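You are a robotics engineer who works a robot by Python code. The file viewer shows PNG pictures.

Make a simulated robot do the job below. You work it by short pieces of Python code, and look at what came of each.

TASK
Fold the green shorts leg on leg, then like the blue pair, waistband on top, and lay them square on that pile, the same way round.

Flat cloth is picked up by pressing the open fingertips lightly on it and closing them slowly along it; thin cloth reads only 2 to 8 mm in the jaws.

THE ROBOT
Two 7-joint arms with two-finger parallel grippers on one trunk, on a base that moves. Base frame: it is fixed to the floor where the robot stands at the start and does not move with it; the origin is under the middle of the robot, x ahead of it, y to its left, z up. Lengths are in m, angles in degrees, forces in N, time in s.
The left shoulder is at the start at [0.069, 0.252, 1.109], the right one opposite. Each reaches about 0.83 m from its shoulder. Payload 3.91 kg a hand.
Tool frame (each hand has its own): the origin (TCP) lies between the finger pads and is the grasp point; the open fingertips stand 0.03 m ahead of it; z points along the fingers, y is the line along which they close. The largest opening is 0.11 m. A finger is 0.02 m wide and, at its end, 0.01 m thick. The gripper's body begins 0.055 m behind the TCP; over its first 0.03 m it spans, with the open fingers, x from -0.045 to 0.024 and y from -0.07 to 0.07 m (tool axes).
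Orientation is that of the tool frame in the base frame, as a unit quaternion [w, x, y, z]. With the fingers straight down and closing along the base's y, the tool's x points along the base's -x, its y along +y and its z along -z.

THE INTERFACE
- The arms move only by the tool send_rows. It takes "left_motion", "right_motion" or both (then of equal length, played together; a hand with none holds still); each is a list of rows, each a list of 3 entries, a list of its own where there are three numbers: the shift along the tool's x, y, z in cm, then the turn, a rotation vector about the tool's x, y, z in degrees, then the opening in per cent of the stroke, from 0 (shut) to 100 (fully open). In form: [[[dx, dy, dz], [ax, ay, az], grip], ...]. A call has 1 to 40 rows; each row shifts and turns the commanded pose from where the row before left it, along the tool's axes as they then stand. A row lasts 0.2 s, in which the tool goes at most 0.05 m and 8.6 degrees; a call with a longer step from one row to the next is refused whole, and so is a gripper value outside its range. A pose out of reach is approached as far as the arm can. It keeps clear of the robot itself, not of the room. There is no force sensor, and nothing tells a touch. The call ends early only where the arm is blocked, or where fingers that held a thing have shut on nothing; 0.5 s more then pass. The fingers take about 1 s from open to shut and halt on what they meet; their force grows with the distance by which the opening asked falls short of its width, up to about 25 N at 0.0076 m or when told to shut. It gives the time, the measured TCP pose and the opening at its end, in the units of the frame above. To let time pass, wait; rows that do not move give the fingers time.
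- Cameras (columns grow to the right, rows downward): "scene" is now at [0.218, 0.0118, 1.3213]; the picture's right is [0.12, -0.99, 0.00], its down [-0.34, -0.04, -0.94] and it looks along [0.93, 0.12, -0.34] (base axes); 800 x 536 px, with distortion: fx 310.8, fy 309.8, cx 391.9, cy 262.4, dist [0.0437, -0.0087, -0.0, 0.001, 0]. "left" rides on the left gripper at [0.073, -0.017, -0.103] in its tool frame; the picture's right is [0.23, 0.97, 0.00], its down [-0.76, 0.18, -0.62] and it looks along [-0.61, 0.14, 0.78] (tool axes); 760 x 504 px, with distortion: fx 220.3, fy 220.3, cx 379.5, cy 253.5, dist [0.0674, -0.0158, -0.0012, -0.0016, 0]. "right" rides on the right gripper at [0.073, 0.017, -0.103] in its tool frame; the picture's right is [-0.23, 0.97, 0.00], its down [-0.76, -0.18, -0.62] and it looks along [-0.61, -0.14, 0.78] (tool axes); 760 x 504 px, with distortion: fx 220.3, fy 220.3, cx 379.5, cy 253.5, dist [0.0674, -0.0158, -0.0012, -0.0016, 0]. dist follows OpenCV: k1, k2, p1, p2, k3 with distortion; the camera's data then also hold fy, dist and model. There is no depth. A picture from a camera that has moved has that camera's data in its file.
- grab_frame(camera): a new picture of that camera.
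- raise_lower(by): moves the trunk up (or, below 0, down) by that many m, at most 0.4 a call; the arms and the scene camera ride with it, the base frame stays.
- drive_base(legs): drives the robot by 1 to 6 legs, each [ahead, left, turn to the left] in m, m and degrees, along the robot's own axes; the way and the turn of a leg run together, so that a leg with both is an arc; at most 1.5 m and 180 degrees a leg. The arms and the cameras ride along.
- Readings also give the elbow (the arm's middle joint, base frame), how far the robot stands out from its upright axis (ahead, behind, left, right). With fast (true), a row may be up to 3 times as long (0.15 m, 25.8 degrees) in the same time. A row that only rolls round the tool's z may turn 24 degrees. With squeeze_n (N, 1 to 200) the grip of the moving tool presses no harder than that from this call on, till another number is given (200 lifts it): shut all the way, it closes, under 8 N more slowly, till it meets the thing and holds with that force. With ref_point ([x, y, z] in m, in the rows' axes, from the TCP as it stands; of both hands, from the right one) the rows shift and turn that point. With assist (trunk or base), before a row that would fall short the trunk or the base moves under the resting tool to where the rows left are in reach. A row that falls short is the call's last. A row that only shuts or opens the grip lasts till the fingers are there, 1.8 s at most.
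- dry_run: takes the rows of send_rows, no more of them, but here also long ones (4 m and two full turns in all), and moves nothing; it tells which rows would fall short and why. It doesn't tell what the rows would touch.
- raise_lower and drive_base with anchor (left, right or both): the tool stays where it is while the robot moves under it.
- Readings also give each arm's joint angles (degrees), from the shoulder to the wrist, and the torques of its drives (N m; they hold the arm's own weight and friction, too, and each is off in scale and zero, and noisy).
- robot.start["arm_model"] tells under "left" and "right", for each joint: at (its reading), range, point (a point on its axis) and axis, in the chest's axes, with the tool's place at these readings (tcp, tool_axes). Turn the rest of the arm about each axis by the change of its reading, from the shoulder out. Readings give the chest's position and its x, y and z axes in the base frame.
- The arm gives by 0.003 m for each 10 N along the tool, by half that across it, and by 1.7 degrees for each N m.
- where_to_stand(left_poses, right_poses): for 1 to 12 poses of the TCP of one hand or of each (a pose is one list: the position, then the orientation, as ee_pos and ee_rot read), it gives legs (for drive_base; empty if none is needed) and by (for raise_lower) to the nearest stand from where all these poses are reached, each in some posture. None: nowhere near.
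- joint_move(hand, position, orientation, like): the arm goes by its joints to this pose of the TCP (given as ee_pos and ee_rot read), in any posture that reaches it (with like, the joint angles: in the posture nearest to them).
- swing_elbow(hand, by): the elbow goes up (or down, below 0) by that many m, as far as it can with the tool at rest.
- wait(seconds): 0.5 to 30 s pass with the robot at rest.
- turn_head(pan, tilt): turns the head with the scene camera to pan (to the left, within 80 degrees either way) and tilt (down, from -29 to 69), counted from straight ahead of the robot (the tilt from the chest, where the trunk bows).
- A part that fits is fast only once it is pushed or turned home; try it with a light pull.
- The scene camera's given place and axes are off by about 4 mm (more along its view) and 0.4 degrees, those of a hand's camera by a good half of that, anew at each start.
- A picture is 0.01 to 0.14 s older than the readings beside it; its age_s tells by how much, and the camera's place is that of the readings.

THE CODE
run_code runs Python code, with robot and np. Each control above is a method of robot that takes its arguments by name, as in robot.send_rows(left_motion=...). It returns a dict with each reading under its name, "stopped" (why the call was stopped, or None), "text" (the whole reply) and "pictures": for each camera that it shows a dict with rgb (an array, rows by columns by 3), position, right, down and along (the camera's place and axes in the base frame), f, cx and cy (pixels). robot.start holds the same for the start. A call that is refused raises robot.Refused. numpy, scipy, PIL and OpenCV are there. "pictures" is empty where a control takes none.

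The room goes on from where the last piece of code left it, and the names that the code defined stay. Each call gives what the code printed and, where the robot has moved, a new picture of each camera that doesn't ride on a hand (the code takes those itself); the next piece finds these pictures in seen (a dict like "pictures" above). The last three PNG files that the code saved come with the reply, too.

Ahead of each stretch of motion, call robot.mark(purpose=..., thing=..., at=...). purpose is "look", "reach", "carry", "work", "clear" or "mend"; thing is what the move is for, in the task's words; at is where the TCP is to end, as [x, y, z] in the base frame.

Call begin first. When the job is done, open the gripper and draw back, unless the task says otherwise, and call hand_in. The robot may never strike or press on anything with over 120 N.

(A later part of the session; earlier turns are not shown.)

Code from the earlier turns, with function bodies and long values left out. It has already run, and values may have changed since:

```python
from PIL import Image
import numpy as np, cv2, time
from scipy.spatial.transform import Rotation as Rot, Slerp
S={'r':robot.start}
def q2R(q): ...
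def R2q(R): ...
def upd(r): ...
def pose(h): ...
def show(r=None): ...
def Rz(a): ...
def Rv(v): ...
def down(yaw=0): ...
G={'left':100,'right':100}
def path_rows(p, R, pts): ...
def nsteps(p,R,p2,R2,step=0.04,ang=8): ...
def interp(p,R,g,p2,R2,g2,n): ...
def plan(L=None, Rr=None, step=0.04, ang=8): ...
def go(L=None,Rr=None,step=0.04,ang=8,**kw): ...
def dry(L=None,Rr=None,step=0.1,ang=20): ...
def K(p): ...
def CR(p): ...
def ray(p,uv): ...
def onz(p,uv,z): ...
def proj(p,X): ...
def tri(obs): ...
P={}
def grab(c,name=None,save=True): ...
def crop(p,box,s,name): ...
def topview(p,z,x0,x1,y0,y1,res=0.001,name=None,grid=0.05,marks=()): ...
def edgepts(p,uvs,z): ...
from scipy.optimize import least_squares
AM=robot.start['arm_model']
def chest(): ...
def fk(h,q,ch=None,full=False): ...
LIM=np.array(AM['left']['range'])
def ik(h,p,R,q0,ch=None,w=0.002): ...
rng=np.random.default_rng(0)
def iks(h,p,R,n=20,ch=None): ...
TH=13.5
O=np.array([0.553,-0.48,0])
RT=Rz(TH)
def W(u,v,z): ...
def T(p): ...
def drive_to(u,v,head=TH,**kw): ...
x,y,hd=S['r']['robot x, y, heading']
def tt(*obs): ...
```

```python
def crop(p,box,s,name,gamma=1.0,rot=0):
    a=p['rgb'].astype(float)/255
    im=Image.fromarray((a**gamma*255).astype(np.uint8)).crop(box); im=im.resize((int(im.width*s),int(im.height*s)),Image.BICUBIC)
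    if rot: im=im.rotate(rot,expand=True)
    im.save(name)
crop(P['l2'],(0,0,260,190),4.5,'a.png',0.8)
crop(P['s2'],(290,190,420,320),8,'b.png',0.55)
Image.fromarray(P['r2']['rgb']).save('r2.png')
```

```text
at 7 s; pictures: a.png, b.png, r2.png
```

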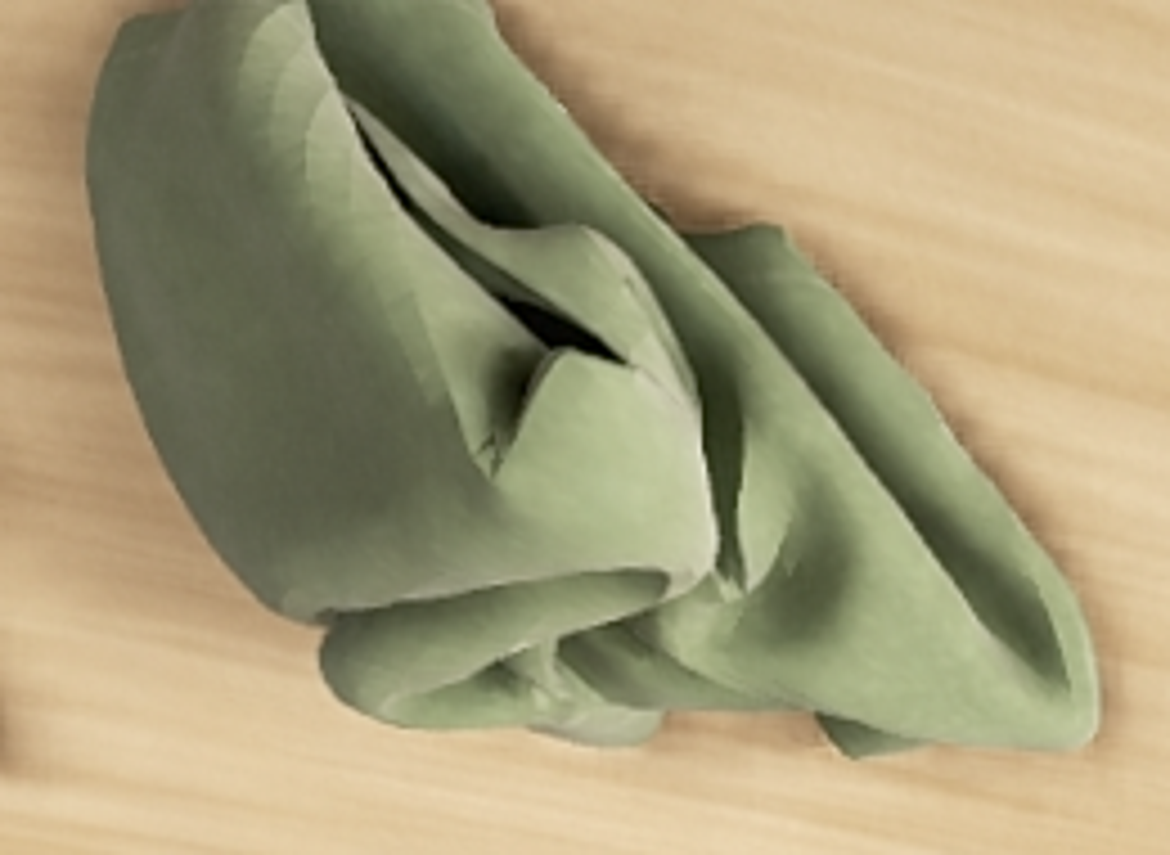

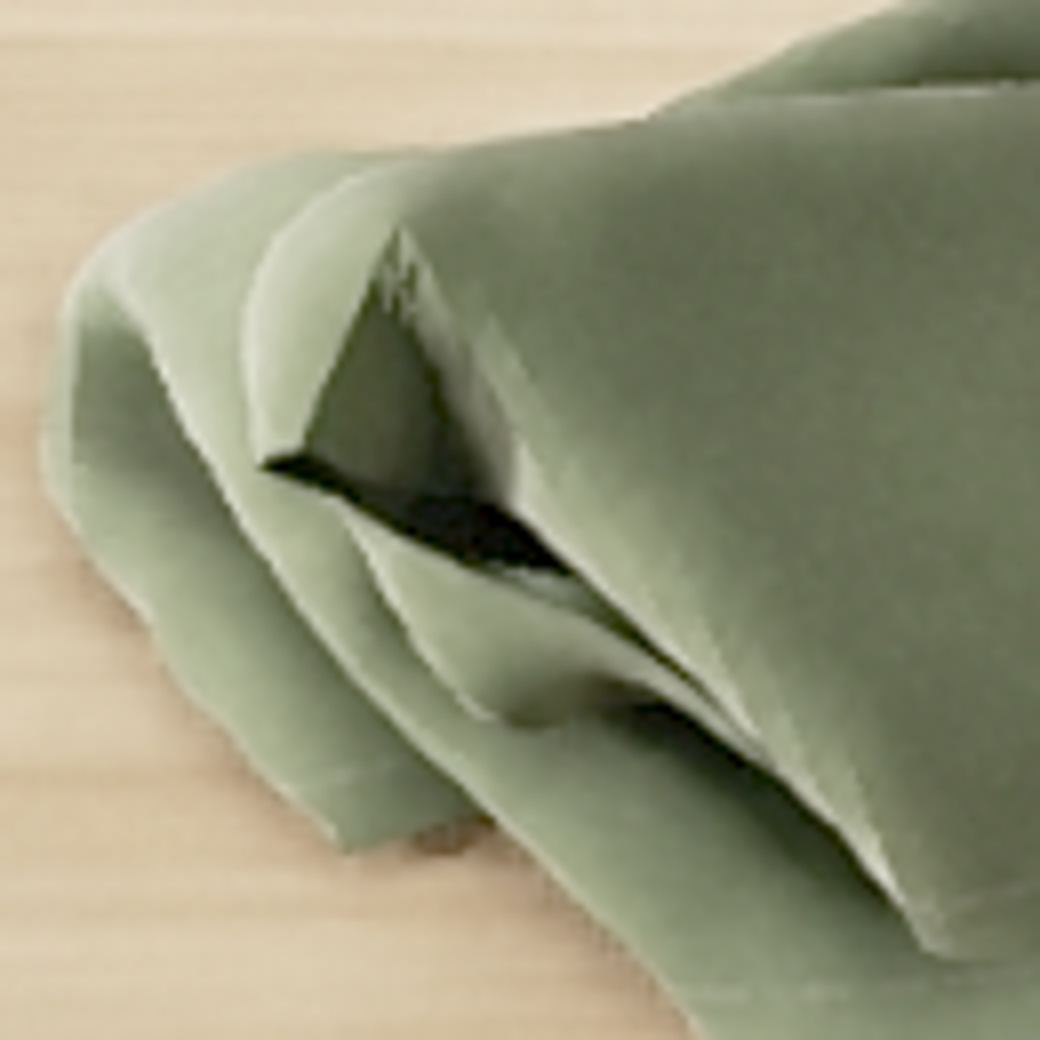

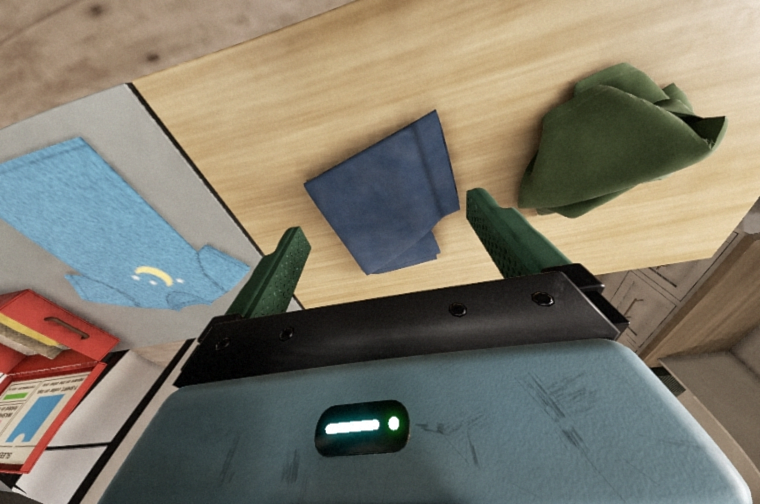

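```python
crop(P['r2'],(500,45,745,235),4.5,'a.png',0.6)
print('top hem right',tt(('s1',(298,268.5)),('s2',(450.5,299.5))))
print('2nd hem right',tt(('s1',(278,284)),('s2',(430,318))))
print('far peak',tt(('s1',(261,188)),('s2',(416,185))))
def tview(p,z,u0,u1,v0,v1,res=0.001,name=None,grid=0.05,marks=(),gamma=1.0,lines=()):
    us=np.arange(u1,u0,-res); vs=np.arange(v1,v0,-res)
    U,V=np.meshgrid(us,vs,indexing='ij')
    X=O+np.stack([U.ravel(),V.ravel(),np.full(U.size,z)],1)@RT.T
    uv=proj(p,X).reshape(U.shape+(2,)).astype(np.float32)
    Y=(X-p['position'])@CR(p).T; bad=((Y[:,2]<0.01)|(np.hypot(Y[:,0],Y[:,1])>2.0*Y[:,2])).reshape(U.shape); uv[bad]=-10
    im=cv2.remap(np.ascontiguousarray(p['rgb']),uv[...,0],uv[...,1],cv2.INTER_CUBIC)
    if gamma!=1: im=((im/255.)**gamma*255).astype(np.uint8)
    px=lambda m:(int(round((v1-m[1])/res)),int(round((u1-m[0])/res)))
    if grid:
        ov=im.copy()
        gu=np.arange(np.ceil(u0/grid)*grid,u1,grid); gv=np.arange(np.ceil(v0/grid)*grid,v1,grid)
        for x in gu: cv2.line(ov,px((x,v1)),px((x,v0)),(255,255,255),1)
        for y in gv: cv2.line(ov,px((u1,y)),px((u0,y)),(255,255,255),1)
        im=cv2.addWeighted(ov,0.25,im,0.75,0)
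        for x in gu: cv2.putText(im,f'{x:.2f}',(0,px((x,0))[1]-2),0,0.4,(255,0,0),1)
        for y in gv: cv2.putText(im,f'{y:.2f}',(px((0,y))[0]-14,12),0,0.4,(255,0,0),1)
    for m in marks: cv2.circle(im,px(m),4,(255,0,255),1)
    for l in lines: cv2.polylines(im,[np.array([px(m) for m in l],np.int32)],True,(255,0,255),1)
    if name: Image.fromarray(im).save(name)
    return im
def hp(im):
    g=cv2.cvtColor(im,cv2.COLOR_RGB2GRAY).astype(np.float32); return cv2.GaussianBlur(g,(0,0),1.2)-cv2.GaussianBlur(g,(0,0),8)
def ncc(a,b): a=a-a.mean();b=b-b.mean();return float((a*b).sum()/np.sqrt((a*a).sum()*(b*b).sum()))
for a,b,box in [('s1','s2',(0.1,0.55,0.97,1.05)),('s1','s2',(0.12,0.5,0.02,0.15)),('s1','l0',(0.02,0.11,0.3,0.9)),('s1','r2',(0.02,0.11,0.1,0.7)),('s2','l0',(0.1,0.5,0.97,1.05)),('l0','r2',(0.02,0.11,0.3,0.7))]:
    zs=np.arange(0.80,0.84,0.002); sc=[ncc(hp(tview(P[a],z,*box,0.002,grid=0)),hp(tview(P[b],z,*box,0.002,grid=0))) for z in zs]
    print(a,b,zs[np.argmax(sc)].round(3),round(max(sc),2))
tview(P['s2'],0.82,0,0.7,0.1,1.15,0.001,'top.png');
```

```text
top hem right (array([0.1915, 0.6321, 0.8307]), array([0.0005, 0.0005]))
2nd hem right (array([0.1595, 0.6669, 0.8342]), array([0.0005, 0.0005]))
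far peak (array([0.3569, 0.6817, 0.9081]), array([0.0002, 0.0002]))
s1 s2 0.832 0.94
s1 s2 0.836 0.19
s1 l0 0.826 0.79
s1 r2 0.822 0.26
s2 l0 0.832 0.06
l0 r2 0.814 0.28
at 7 s; pictures: a.png, top.png
```

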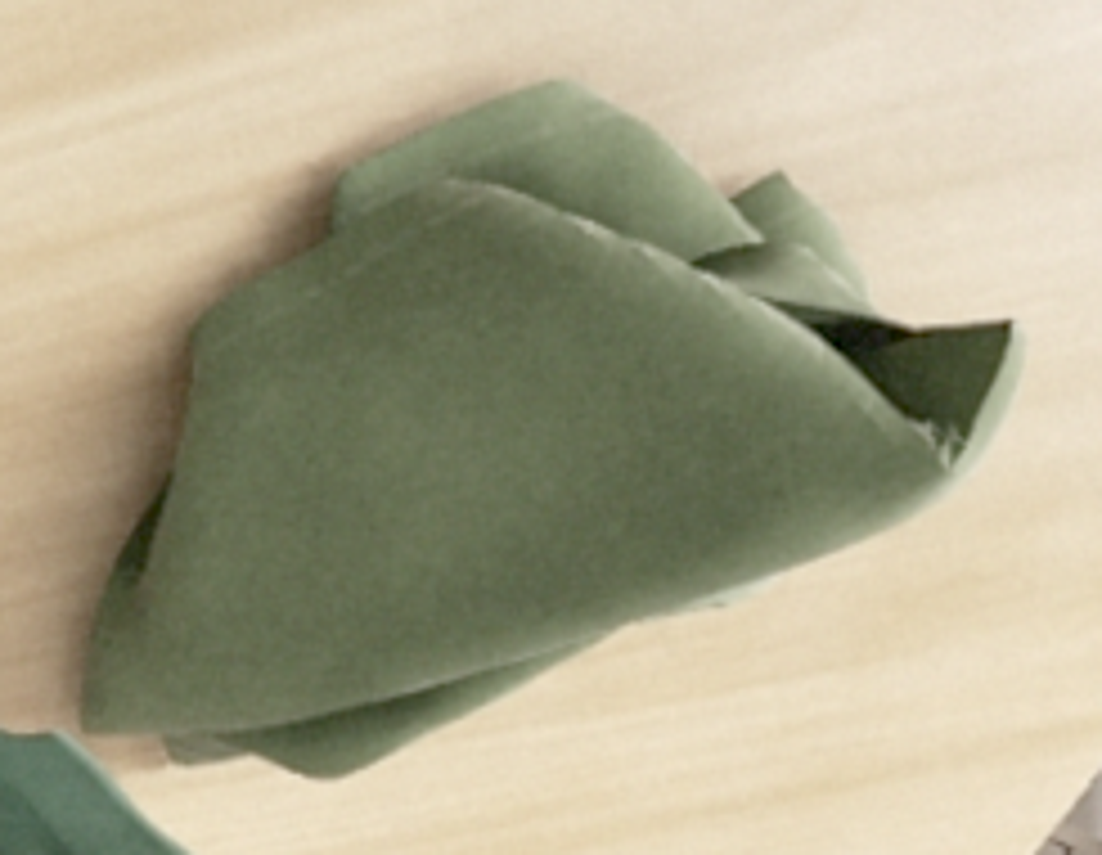

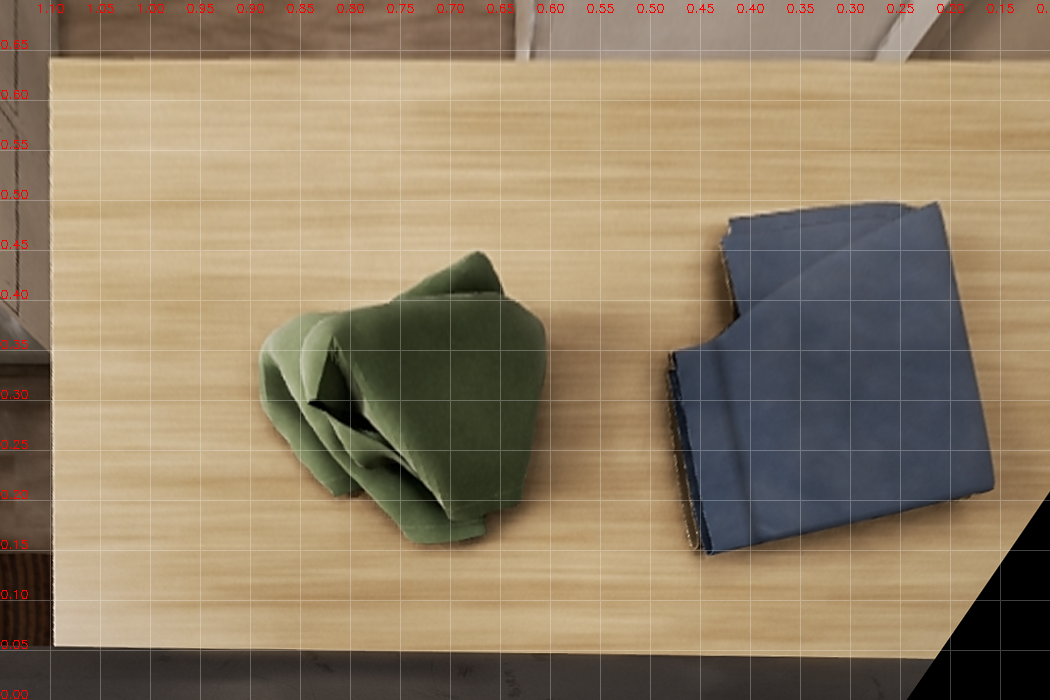

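```python
ZT=0.822
def tool(yaw,lean=0,toward=0):
    # yaw in table frame; fingers lean by 'lean' degrees toward table direction 'toward'
    d=Rz(TH+toward)@np.array([1,0,0.]); ax=np.cross([0,0,-1.],d)
    return Rv(ax*lean)@down(TH+yaw)
def tcp(u,v,z,R,back=0): return W(u,v,z)-R[:,2]*(0.03+back)
def tip(h):
    p,R=pose(h); return T(p+R[:,2]*0.03)
def st():
    r=S['r']; print('t',r['t'],'stopped',r['stopped'])
    for h in('left','right'):
        print(h,'tip',tip(h),'w',r[h+'_gripper_width'],'q',r[h+'_joint angles'],'tau',r[h+'_joint torques'],'elbow',T(r[h+'_elbow']))
def fl(x): return [float(a) for a in x]
RL=tool(-52,25,-52); RR=tool(-97,15,83)
pL=tcp(0.241,0.829,ZT,RL,0.09); pR=tcp(0.229,0.643,ZT,RR,0.09)
print(T(pL),T(pR))
m,g=plan([(pL,RL,50)],[(pR,RR,50)],0.04,8)
print(len(m['left_motion']))
print(robot.dry_run(**m)['text'])
```

```text
[0.2098 0.869  0.9308] [0.2252 0.6122 0.9379]
13
every row is in reach
at 7 s; pictures: scene
```

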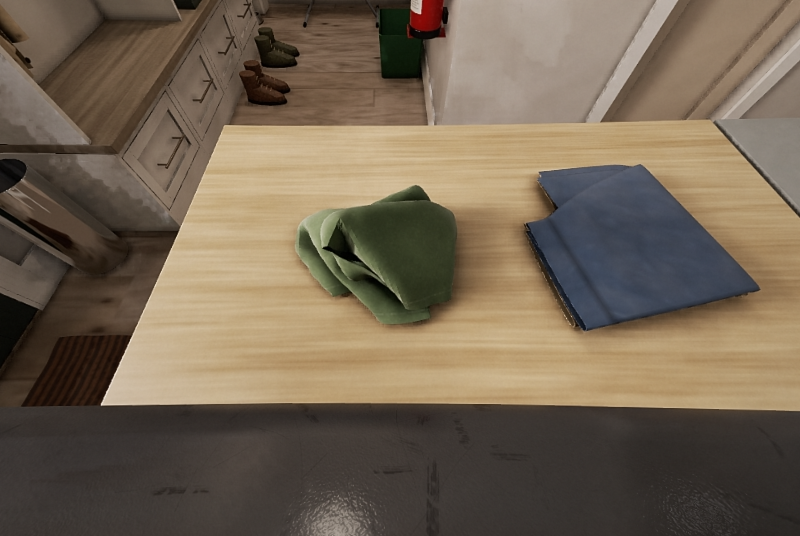

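```python
robot.mark(purpose='reach',thing='green shorts',at=fl(tcp(0.229,0.643,ZT,RR)))
r=go([(pL,RL,50)],[(pR,RR,50)]); st()
grab('left','l3');grab('right','r3')
```

```text
t 10.0 stopped None
left tip [0.2174 0.8585 0.9029] w 0.0549 q [-23.1, 135.9, 45.6, 135.6, 80.9, -39.7, 38.8] tau [16.17, 3.64, 6.26, -1.65, -0.22, 0.31, 0.06] elbow [0.0804 1.1922 1.249 ]
right tip [0.2266 0.6199 0.9089] w 0.0549 q [138.7, 39.8, -110.7, 120.4, -78.5, 60.8, -7.3] tau [15.63, 0.28, 8.42, 0.27, 0.07, -0.39, -0.13] elbow [0.1196 0.2797 1.1911]
at 10 s; pictures: scene, l3.png, r3.png
```

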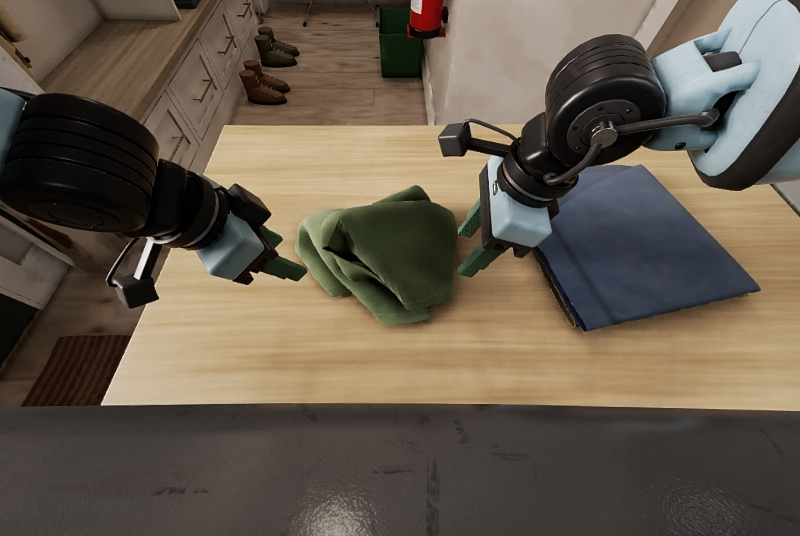

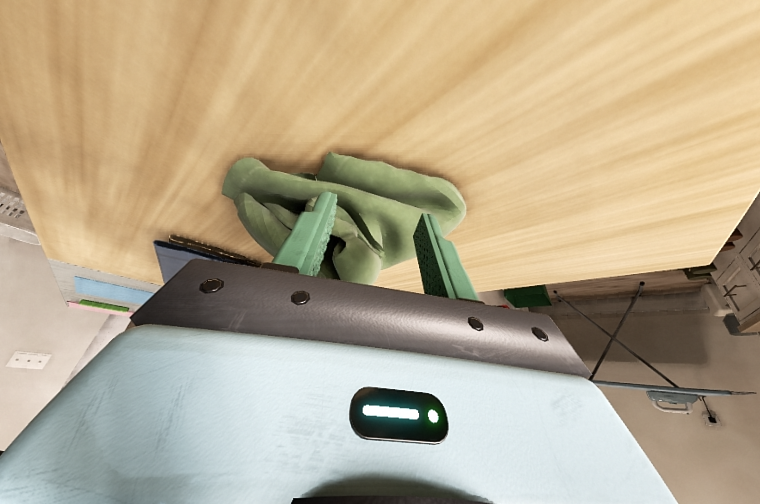

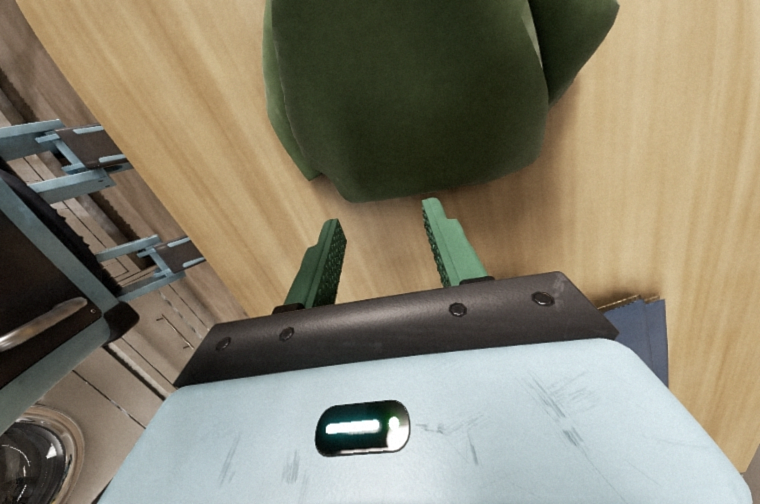

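```python
P['s3']=seen['scene']
print('L',tt(('l3',(330,152)),('s2',(331,295))),tt(('l3',(330,152)),('l2',(173.5,50.5))),tt(('l3',(330,152)),('l0',(345,192))),tt(('l0',(345,192)),('l2',(173.5,50.5))))
print('R',tt(('r3',(351,202)),('s2',(450.5,299.5))),tt(('r3',(351,202)),('r2',(542.5,119))))
def ov(p,pts,box,s,name,gamma=0.7):
    a=((p['rgb']/255.)**gamma*255).astype(np.uint8)
    im=np.array(Image.fromarray(a).crop(box).resize((int((box[2]-box[0])*s),int((box[3]-box[1])*s)),Image.BICUBIC))
    for X in pts:
        uv=proj(p,X)[0]; cv2.circle(im,(int((uv[0]+.5-box[0])*s),int((uv[1]+.5-box[1])*s)),5,(255,0,255),1)
    Image.fromarray(im).save(name)
def tips(c,R,w): return [c+R[:,1]*s*(w/2+d)+R[:,0]*x for s in(-1,1) for d in (0,0.01) for x in(-0.008,0.008)]
ov(P['l3'],tips(W(0.241,0.829,ZT),RL,0.055),(210,120,480,300),4,'a.png')
ov(P['r3'],tips(W(0.229,0.643,ZT),RR,0.055),(250,80,570,260),3.5,'b.png')
for a,b,box in [('l3','l0',(0.02,0.15,0.75,1.05)),('l3','l2',(0.15,0.5,0.96,1.07)),('l3','s2',(0.07,0.15,0.75,1.05)),('r3','r2',(0.02,0.13,0.5,0.7)),('r3','s2',(0.07,0.14,0.5,0.75))]:
    zs=np.arange(0.80,0.85,0.002); sc=[ncc(hp(tview(P[a],z,*box,0.002,grid=0)),hp(tview(P[b],z,*box,0.002,grid=0))) for z in zs]
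    print(a,b,zs[np.argmax(sc)].round(3),round(max(sc),2))
```

```text
L (array([0.1954, 0.8154, 0.8333]), array([0.0036, 0.0036])) (array([0.1968, 0.8105, 0.8217]), array([0.0026, 0.0026])) (array([0.1931, 0.8148, 0.8309]), array([0.0006, 0.0006])) (array([0.1978, 0.8131, 0.8212]), array([0., 0.]))
R (array([0.1929, 0.6286, 0.8264]), array([0.003, 0.003])) (array([0.1974, 0.6248, 0.8359]), array([0.0033, 0.0033]))
l3 l0 0.826 0.13
l3 l2 0.82 0.1
l3 s2 0.838 0.11
r3 r2 0.818 0.05
r3 s2 0.82 0.25
at 10 s; pictures: a.png, b.png
```

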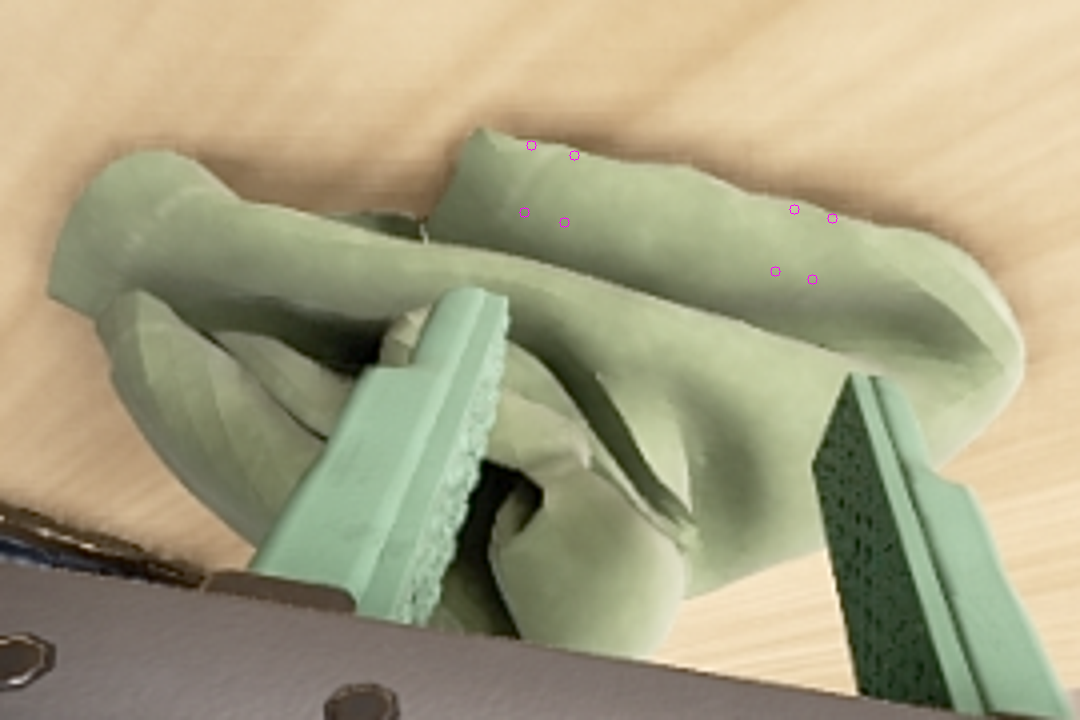

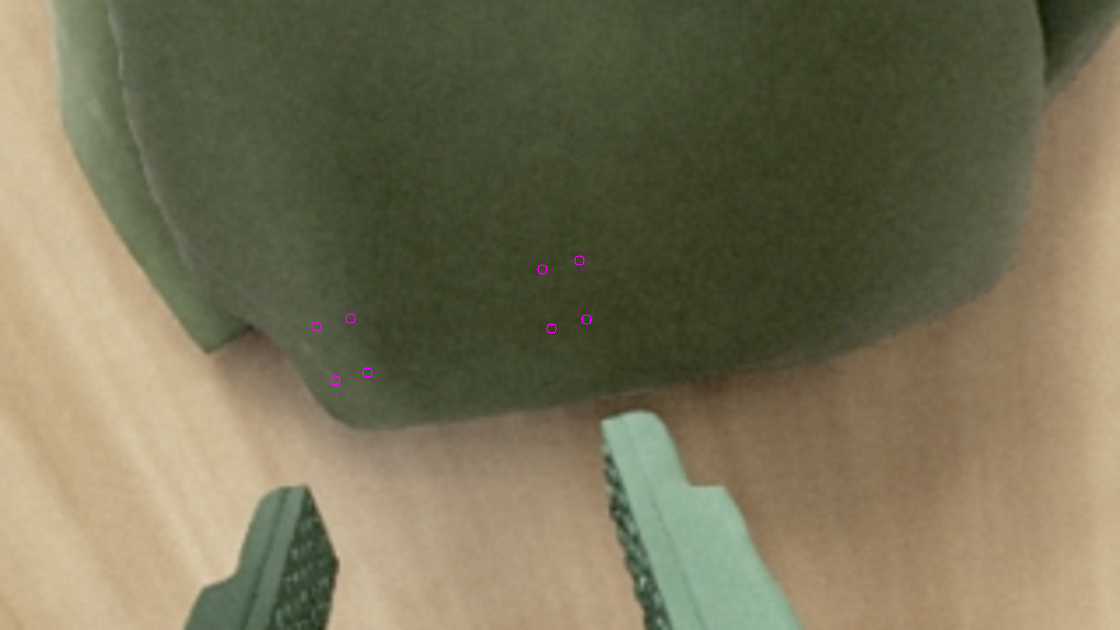

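```python
def jac(h,q):
    q=np.array(q,float); p0,R0_=fk(h,q); J=np.zeros((6,7))
    for i in range(7):
        d=q.copy(); d[i]+=0.01; p1,R1=fk(h,d)
        J[:3,i]=(p1-p0)/np.radians(0.01); J[3:,i]=Rot.from_matrix(R1@R0_.T).as_rotvec()/np.radians(0.01)
    return J
def dF(h,r0,r1):
    J=jac(h,r1[h+'_joint angles'])[:3]; dt=np.array(r1[h+'_joint torques'])-np.array(r0[h+'_joint torques'])
    return -RT.T@np.linalg.lstsq(J.T,dt,rcond=None)[0]
gL=(0.240,0.824); gR=(0.232,0.640)
r0=go([(tcp(*gL,0.842,RL),RL,50),(tcp(*gL,0.832,RL),RL,50)],[(tcp(*gR,0.842,RR),RR,50),(tcp(*gR,0.832,RR),RR,50)],step=0.025); st()
r1=go([(tcp(*gL,0.826,RL),RL,50)],[(tcp(*gR,0.826,RR),RR,50)]); st()
for h in('left','right'): print(h,dF(h,r0,r1))
grab('left','l4');grab('right','r4')
```

```text
t 11.2 stopped None
left tip [0.2397 0.8246 0.8321] w 0.0549 q [-44.4, 140.2, 55.6, 127.8, 66.0, -44.3, 45.6] tau [19.53, 1.44, 7.58, 0.13, -0.14, 0.2, 0.2] elbow [0.1326 1.1692 1.169 ]
right tip [0.2325 0.6397 0.8326] w 0.0549 q [131.0, 34.0, -115.5, 117.0, -89.2, 54.0, -3.2] tau [16.67, 0.96, 8.29, 0.91, 0.02, -0.2, -0.02] elbow [0.1456 0.3067 1.1559]
t 12.2 stopped None
left tip [0.2399 0.8245 0.8263] w 0.0549 q [-45.1, 140.5, 55.3, 127.2, 65.6, -43.8, 45.6] tau [18.87, 2.38, 5.48, -0.17, -0.03, 0.22, 0.1] elbow [0.1344 1.168  1.166 ]
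right tip [0.2326 0.64   0.8294] w 0.0549 q [130.4, 34.1, -115.6, 117.0, -89.8, 53.7, -3.0] tau [13.58, 0.41, 5.39, 1.18, 0.19, -0.09, -0.01] elbow [0.1464 0.3062 1.1531]
left [-0.9047  0.7248  4.6408]
right [ 0.3044 -0.6806  8.4845]
at 12 s; pictures: scene, l4.png, r4.png
```

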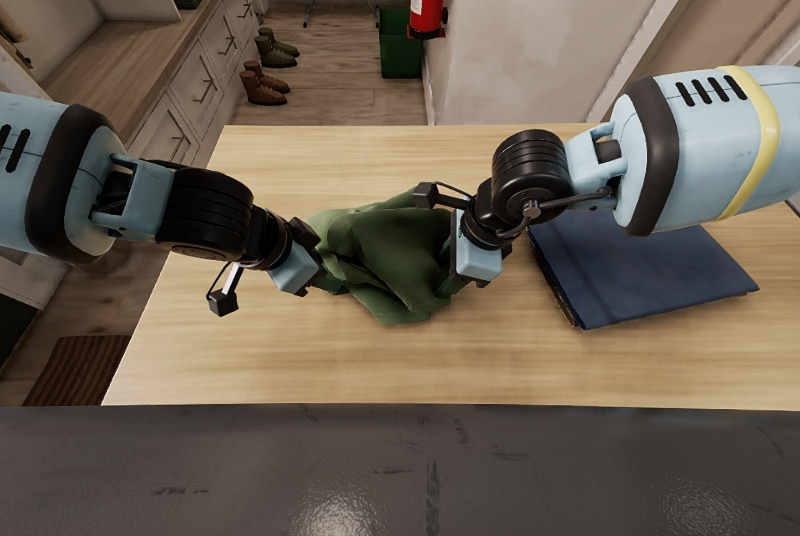

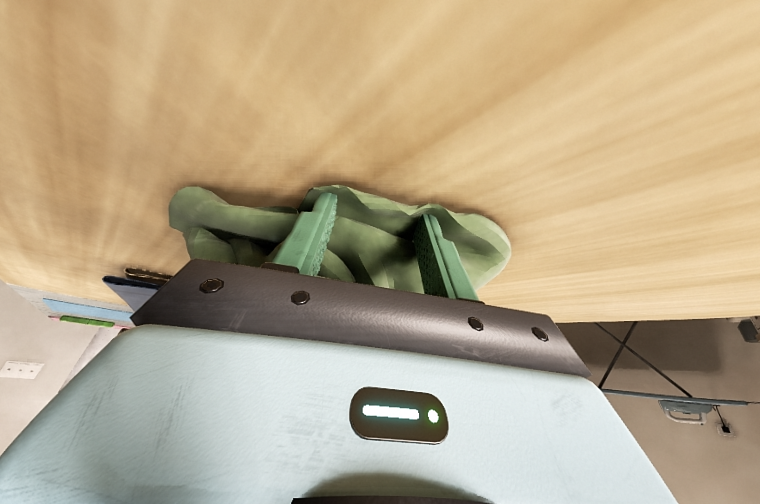

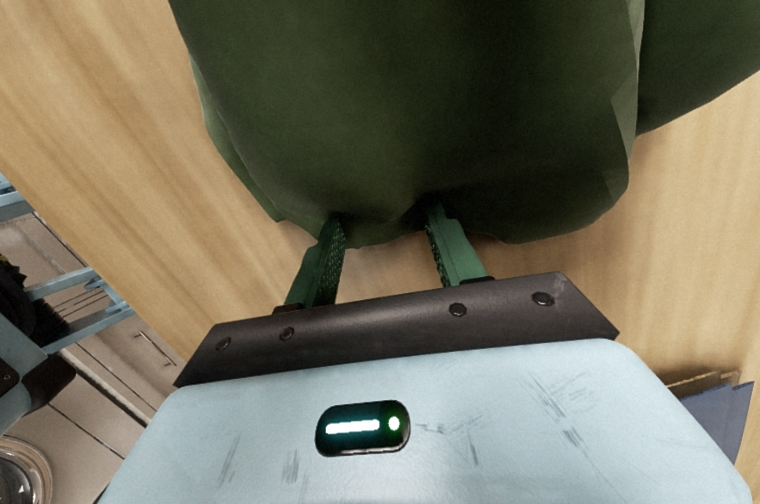

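```python
def rel(h,dW):  # shift in table frame -> tool cm
    return fl(pose(h)[1].T@(RT@np.array(dW,float))*100)
Z=[0.,0.,0.]
robot.mark(purpose='reach',thing='green shorts',at=fl(pose('right')[0]))
gs=[44,37,30,23,16,8,0]
L=[[rel('left',[0,0,-0.0015]),Z,50]]+[[Z,Z,g] for g in gs]; Rr=[[Z,Z,50]]+[[Z,Z,g] for g in gs]
r2=upd(robot.send_rows(left_motion=L,right_motion=Rr)); G.update(left=0,right=0); st()
for h in('left','right'): print(h,dF(h,r0,r2))
grab('left','l5');grab('right','r5')
```

```text
t 15.6 stopped None
left tip [0.2408 0.824  0.8266] w 0.0036 q [-45.2, 140.4, 55.3, 127.3, 64.7, -43.7, 46.0] tau [16.7, 1.92, 5.4, 0.24, -0.04, 0.07, 0.16] elbow [0.1334 1.1681 1.166 ]
right tip [0.2323 0.6411 0.829 ] w 0.0045 q [130.1, 34.2, -115.4, 116.7, -89.4, 53.5, -3.8] tau [13.74, 1.14, 5.76, 0.64, 0.03, 0.15, -0.01] elbow [0.1466 0.3063 1.1509]
left [-0.2537  1.2193  7.6062]
right [-0.6456  0.399   7.8442]
at 16 s; pictures: scene, l5.png, r5.png
```

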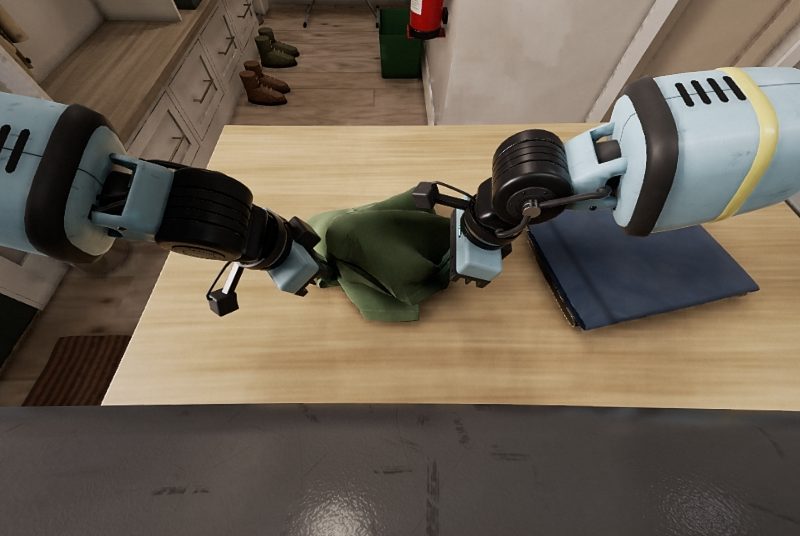

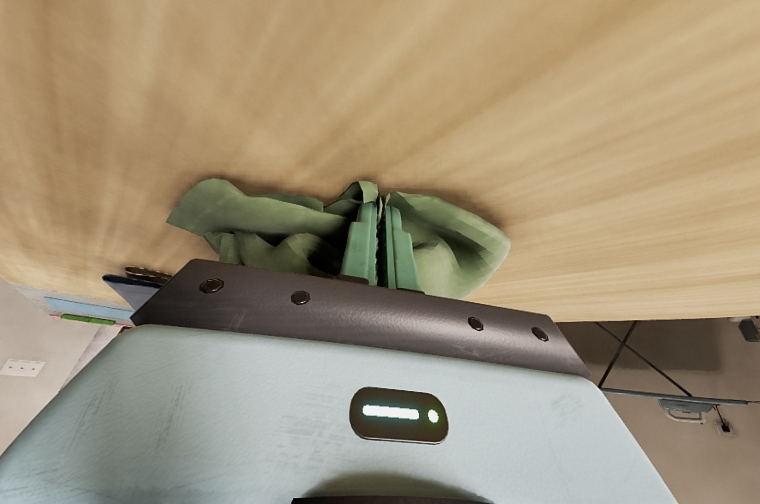

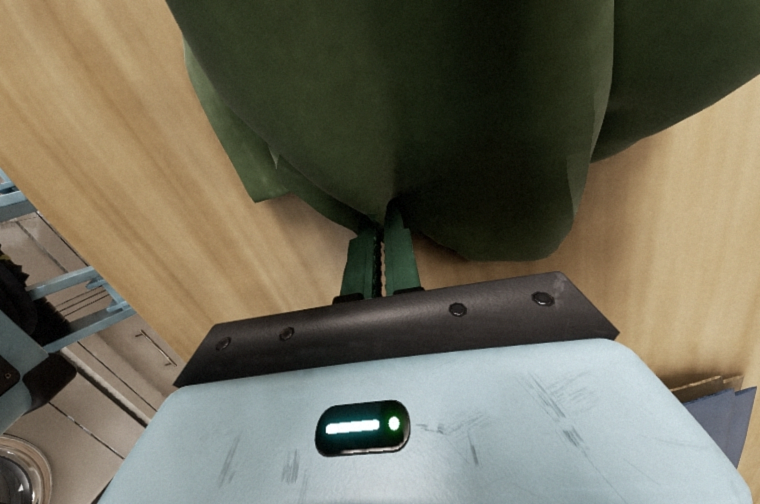

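```python
RL2=tool(-80,35,-70); RR2=tool(-95,35,70)
Lw=[(tcp(0.25,0.85,0.93,RL),RL,0),(tcp(0.34,0.955,1.13,RL2),RL2,0)]
Rw=[(tcp(0.245,0.63,0.93,RR),RR,0),(tcp(0.34,0.605,1.13,RR2),RR2,0)]
m,g=plan(Lw,Rw,0.03); t=robot.dry_run(**m)['text']; print(t)
if 'every row' in t:
    robot.mark(purpose='work',thing='green shorts',at=fl(Rw[-1][0]))
    go(Lw,Rw,0.03); st(); grab('left','l6');grab('right','r6')
```

```text
every row is in reach
t 18.7 stopped None
left tip [0.3417 0.9541 1.1274] w 0.0033 q [-25.5, 125.2, 74.9, 92.1, 129.3, -74.0, -42.7] tau [20.93, 6.41, 8.41, -3.28, 0.16, 0.57, 0.2] elbow [0.0477 1.231  1.2271]
right tip [0.3416 0.6054 1.1252] w 0.0039 q [145.6, 42.5, -93.2, 93.9, -58.8, 70.0, -32.8] tau [18.02, 0.0, 9.39, -1.23, 0.16, -0.81, 0.0] elbow [0.0963 0.2687 1.226 ]
at 19 s; pictures: scene, l6.png, r6.png
```

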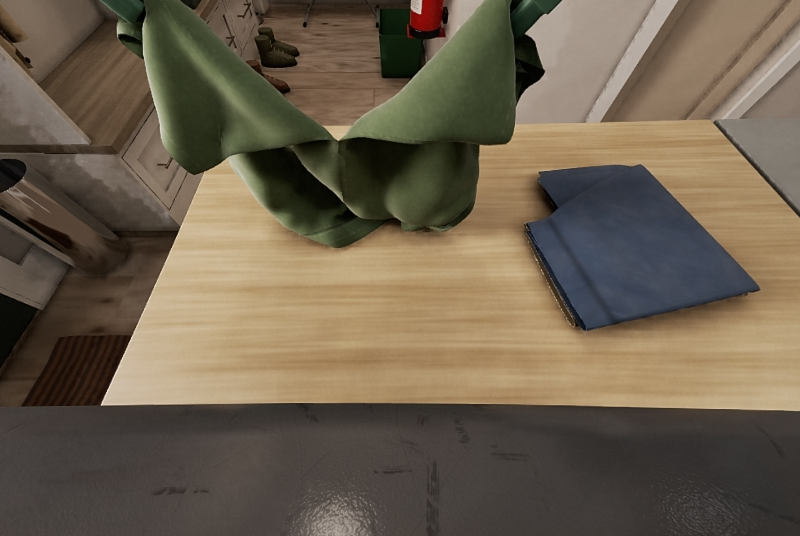

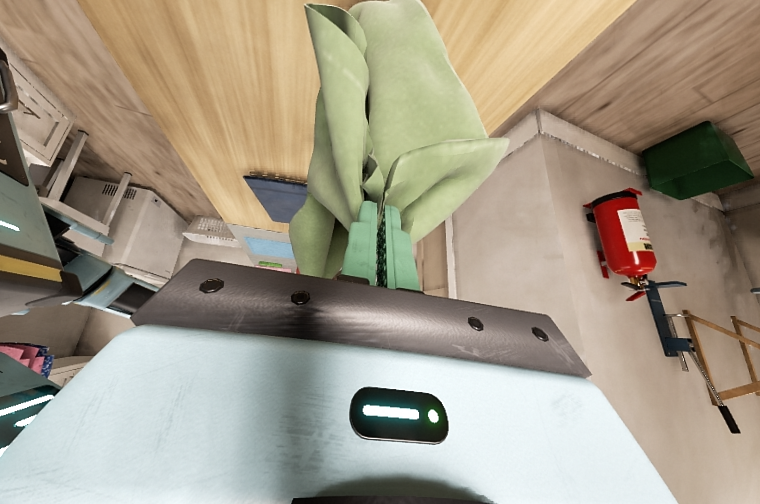

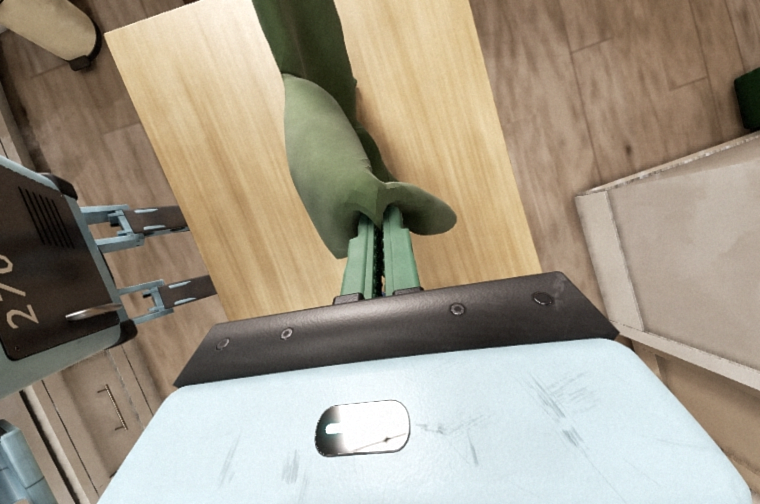

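```python
P['s6']=seen['scene']
def onu(p,uv,u):
    o,d=ray(p,uv); o=T(o); d=RT.T@d; return o+d*(u-o[0])/d[0]
def onT(p,uv,z): return T(onz(p,uv,z))
for u in(0.30,0.32,0.34):
    c=onu(P['s6'],(338,141),u); print(u,c,np.linalg.norm(c-tip('left')),np.linalg.norm(c-tip('right')))
print('left inner',tt(('s6',(196,175)),('l6',(305,4))))
crop(P['s6'],(100,0,580,270),2.4,'a.png',0.7)
for nm,uv in [('hem line hidden end',(556,208)),('hem outer',(538,172)),('hem outer2',(538,180))]: print(nm,onT(P['s2'],uv,0.842))
RL3=tool(-85,60,-55); RR3=tool(-95,60,55)
for z in(1.33,):
  Lw=[(tcp(0.28,1.05,z,RL3),RL3,0)]; Rw=[(tcp(0.28,0.53,z,RR3),RR3,0)]
  m,g=plan(Lw,Rw,0.03); print(robot.dry_run(**m)['text'])
```

```text
0.3 [0.3    0.7834 1.0322] 0.19983262814422428 0.20514548811189787
0.32 [0.32   0.7872 1.0173] 0.20109781110802272 0.21254801633558987
0.34 [0.34   0.791  1.0024] 0.20547280425355371 0.22257614539229173
left inner (array([0.2816, 0.9637, 0.9927]), array([0.0054, 0.0054]))
hem line hidden end [0.3633 0.4291 0.842 ]
hem outer [0.4557 0.4373 0.842 ]
hem outer2 [0.434  0.4427 0.842 ]
every row is in reach
at 21 s; pictures: scene, a.png
```

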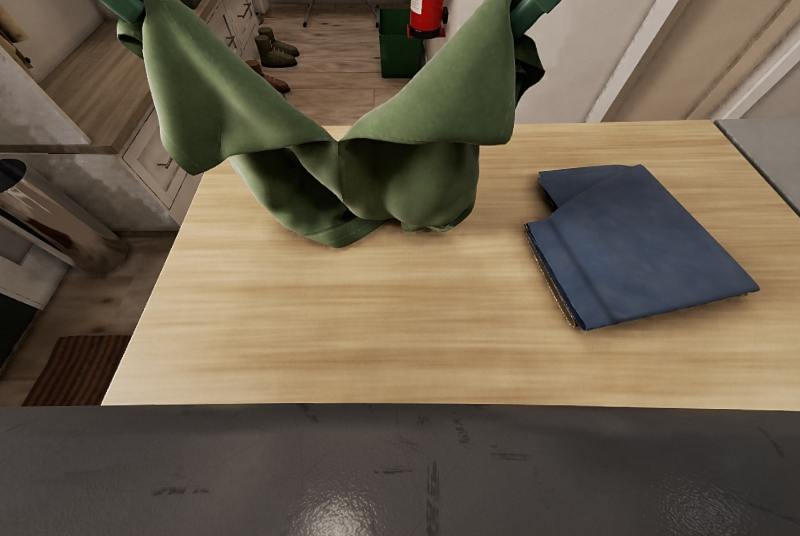

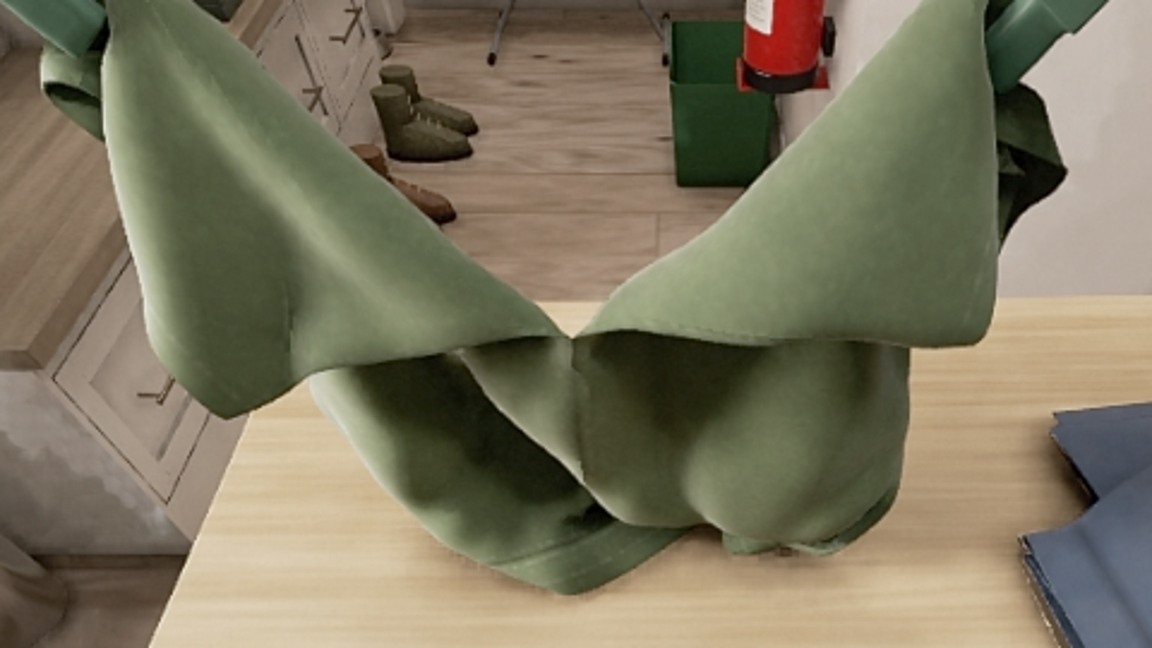

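```python
RL3=tool(-88,45,-70); RR3=tool(-92,45,70)
Lw=[(tcp(0.26,0.975,1.235,RL3),RL3,0)]; Rw=[(tcp(0.26,0.605,1.235,RR3),RR3,0)]
m,g=plan(Lw,Rw,0.03); t=robot.dry_run(**m)['text']; print(t)
if 'every row' in t:
    robot.mark(purpose='work',thing='green shorts',at=fl(Rw[-1][0]))
    go(Lw,Rw,0.03); st(); grab('left','l7');grab('right','r7')
```

```text
every row is in reach
t 22.3 stopped None
left tip [0.2608 0.975  1.2351] w 0.0033 q [-16.5, 115.2, 83.8, 97.9, 136.7, -80.3, -44.2] tau [15.31, 8.73, 7.63, -3.93, 0.29, 0.61, 0.04] elbow [-0.009   1.2649  1.224 ]
right tip [0.261  0.6053 1.2351] w 0.0039 q [152.2, 49.6, -82.0, 102.3, -52.5, 72.0, -26.4] tau [15.15, -2.25, 8.78, -2.92, 0.18, -1.0, -0.07] elbow [0.0552 0.2379 1.242 ]
at 23 s; pictures: scene, l7.png, r7.png
```

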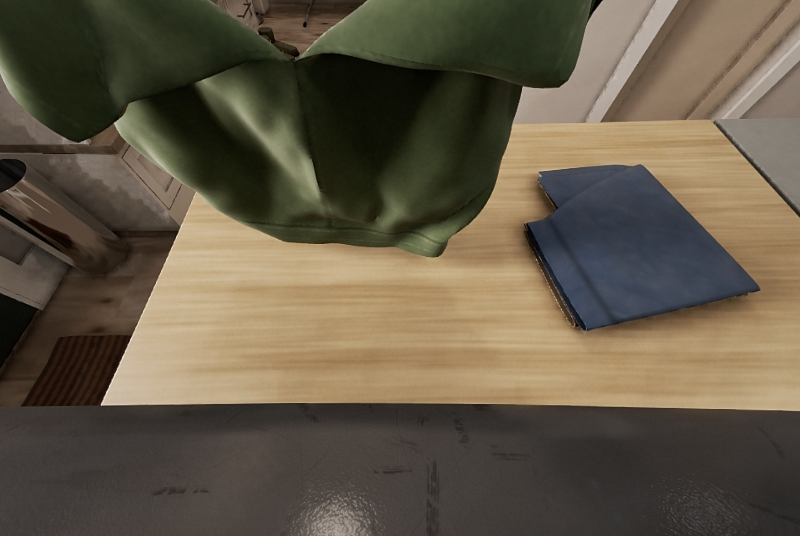

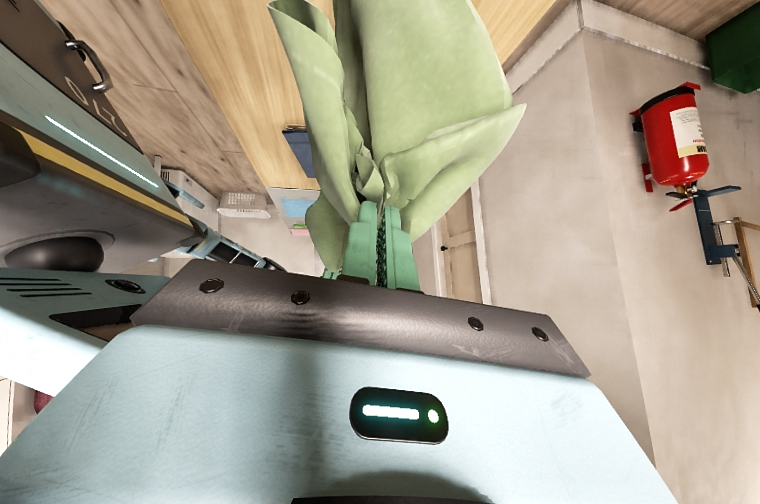

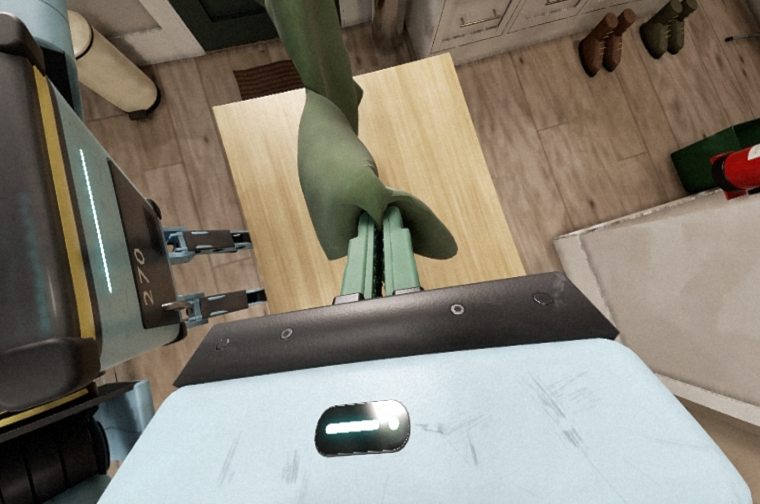

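```python
P['s7']=seen['scene']
for u in(0.22,0.25,0.28):
    c=onu(P['s7'],(296,60),u); print(u,'crotch',c,np.linalg.norm(c-tip('left')),np.linalg.norm(c-tip('right')),'waist mid',onu(P['s7'],(332,243),u),'wr',onu(P['s7'],(441,256),u),'wl',onu(P['s7'],(285,241),u))
print('left inner',tt(('s7',(79,142)),('l7',(267,4))))
crop(P['s7'],(0,0,620,280),2,'a.png',0.6)
crop(P['l7'],(240,0,540,290),3,'b.png',1.2)
crop(P['r7'],(240,0,480,290),3,'c.png',0.6)
```

```text
0.22 crotch [0.22   0.7872 1.155 ] 0.20828213663462997 0.2029788993881006 waist mid [0.22   0.7982 0.9414] wr [0.22   0.6548 0.9087] wl [0.22   0.8561 0.9464]
0.25 crotch [0.25   0.7953 1.1408] 0.20324673177110844 0.21243587494329386 waist mid [0.25   0.8077 0.8996] wr [0.25   0.6458 0.8628] wl [0.25   0.8731 0.9053]
0.28 crotch [0.28   0.8034 1.1267] 0.20388548423229186 0.22669327184433588 waist mid [0.28   0.8173 0.8579] wr [0.28   0.6368 0.8168] wl [0.28   0.8902 0.8642]
left inner (array([0.1994, 0.9703, 1.0991]), array([0.006, 0.006]))
at 23 s; pictures: a.png, b.png, c.png
```

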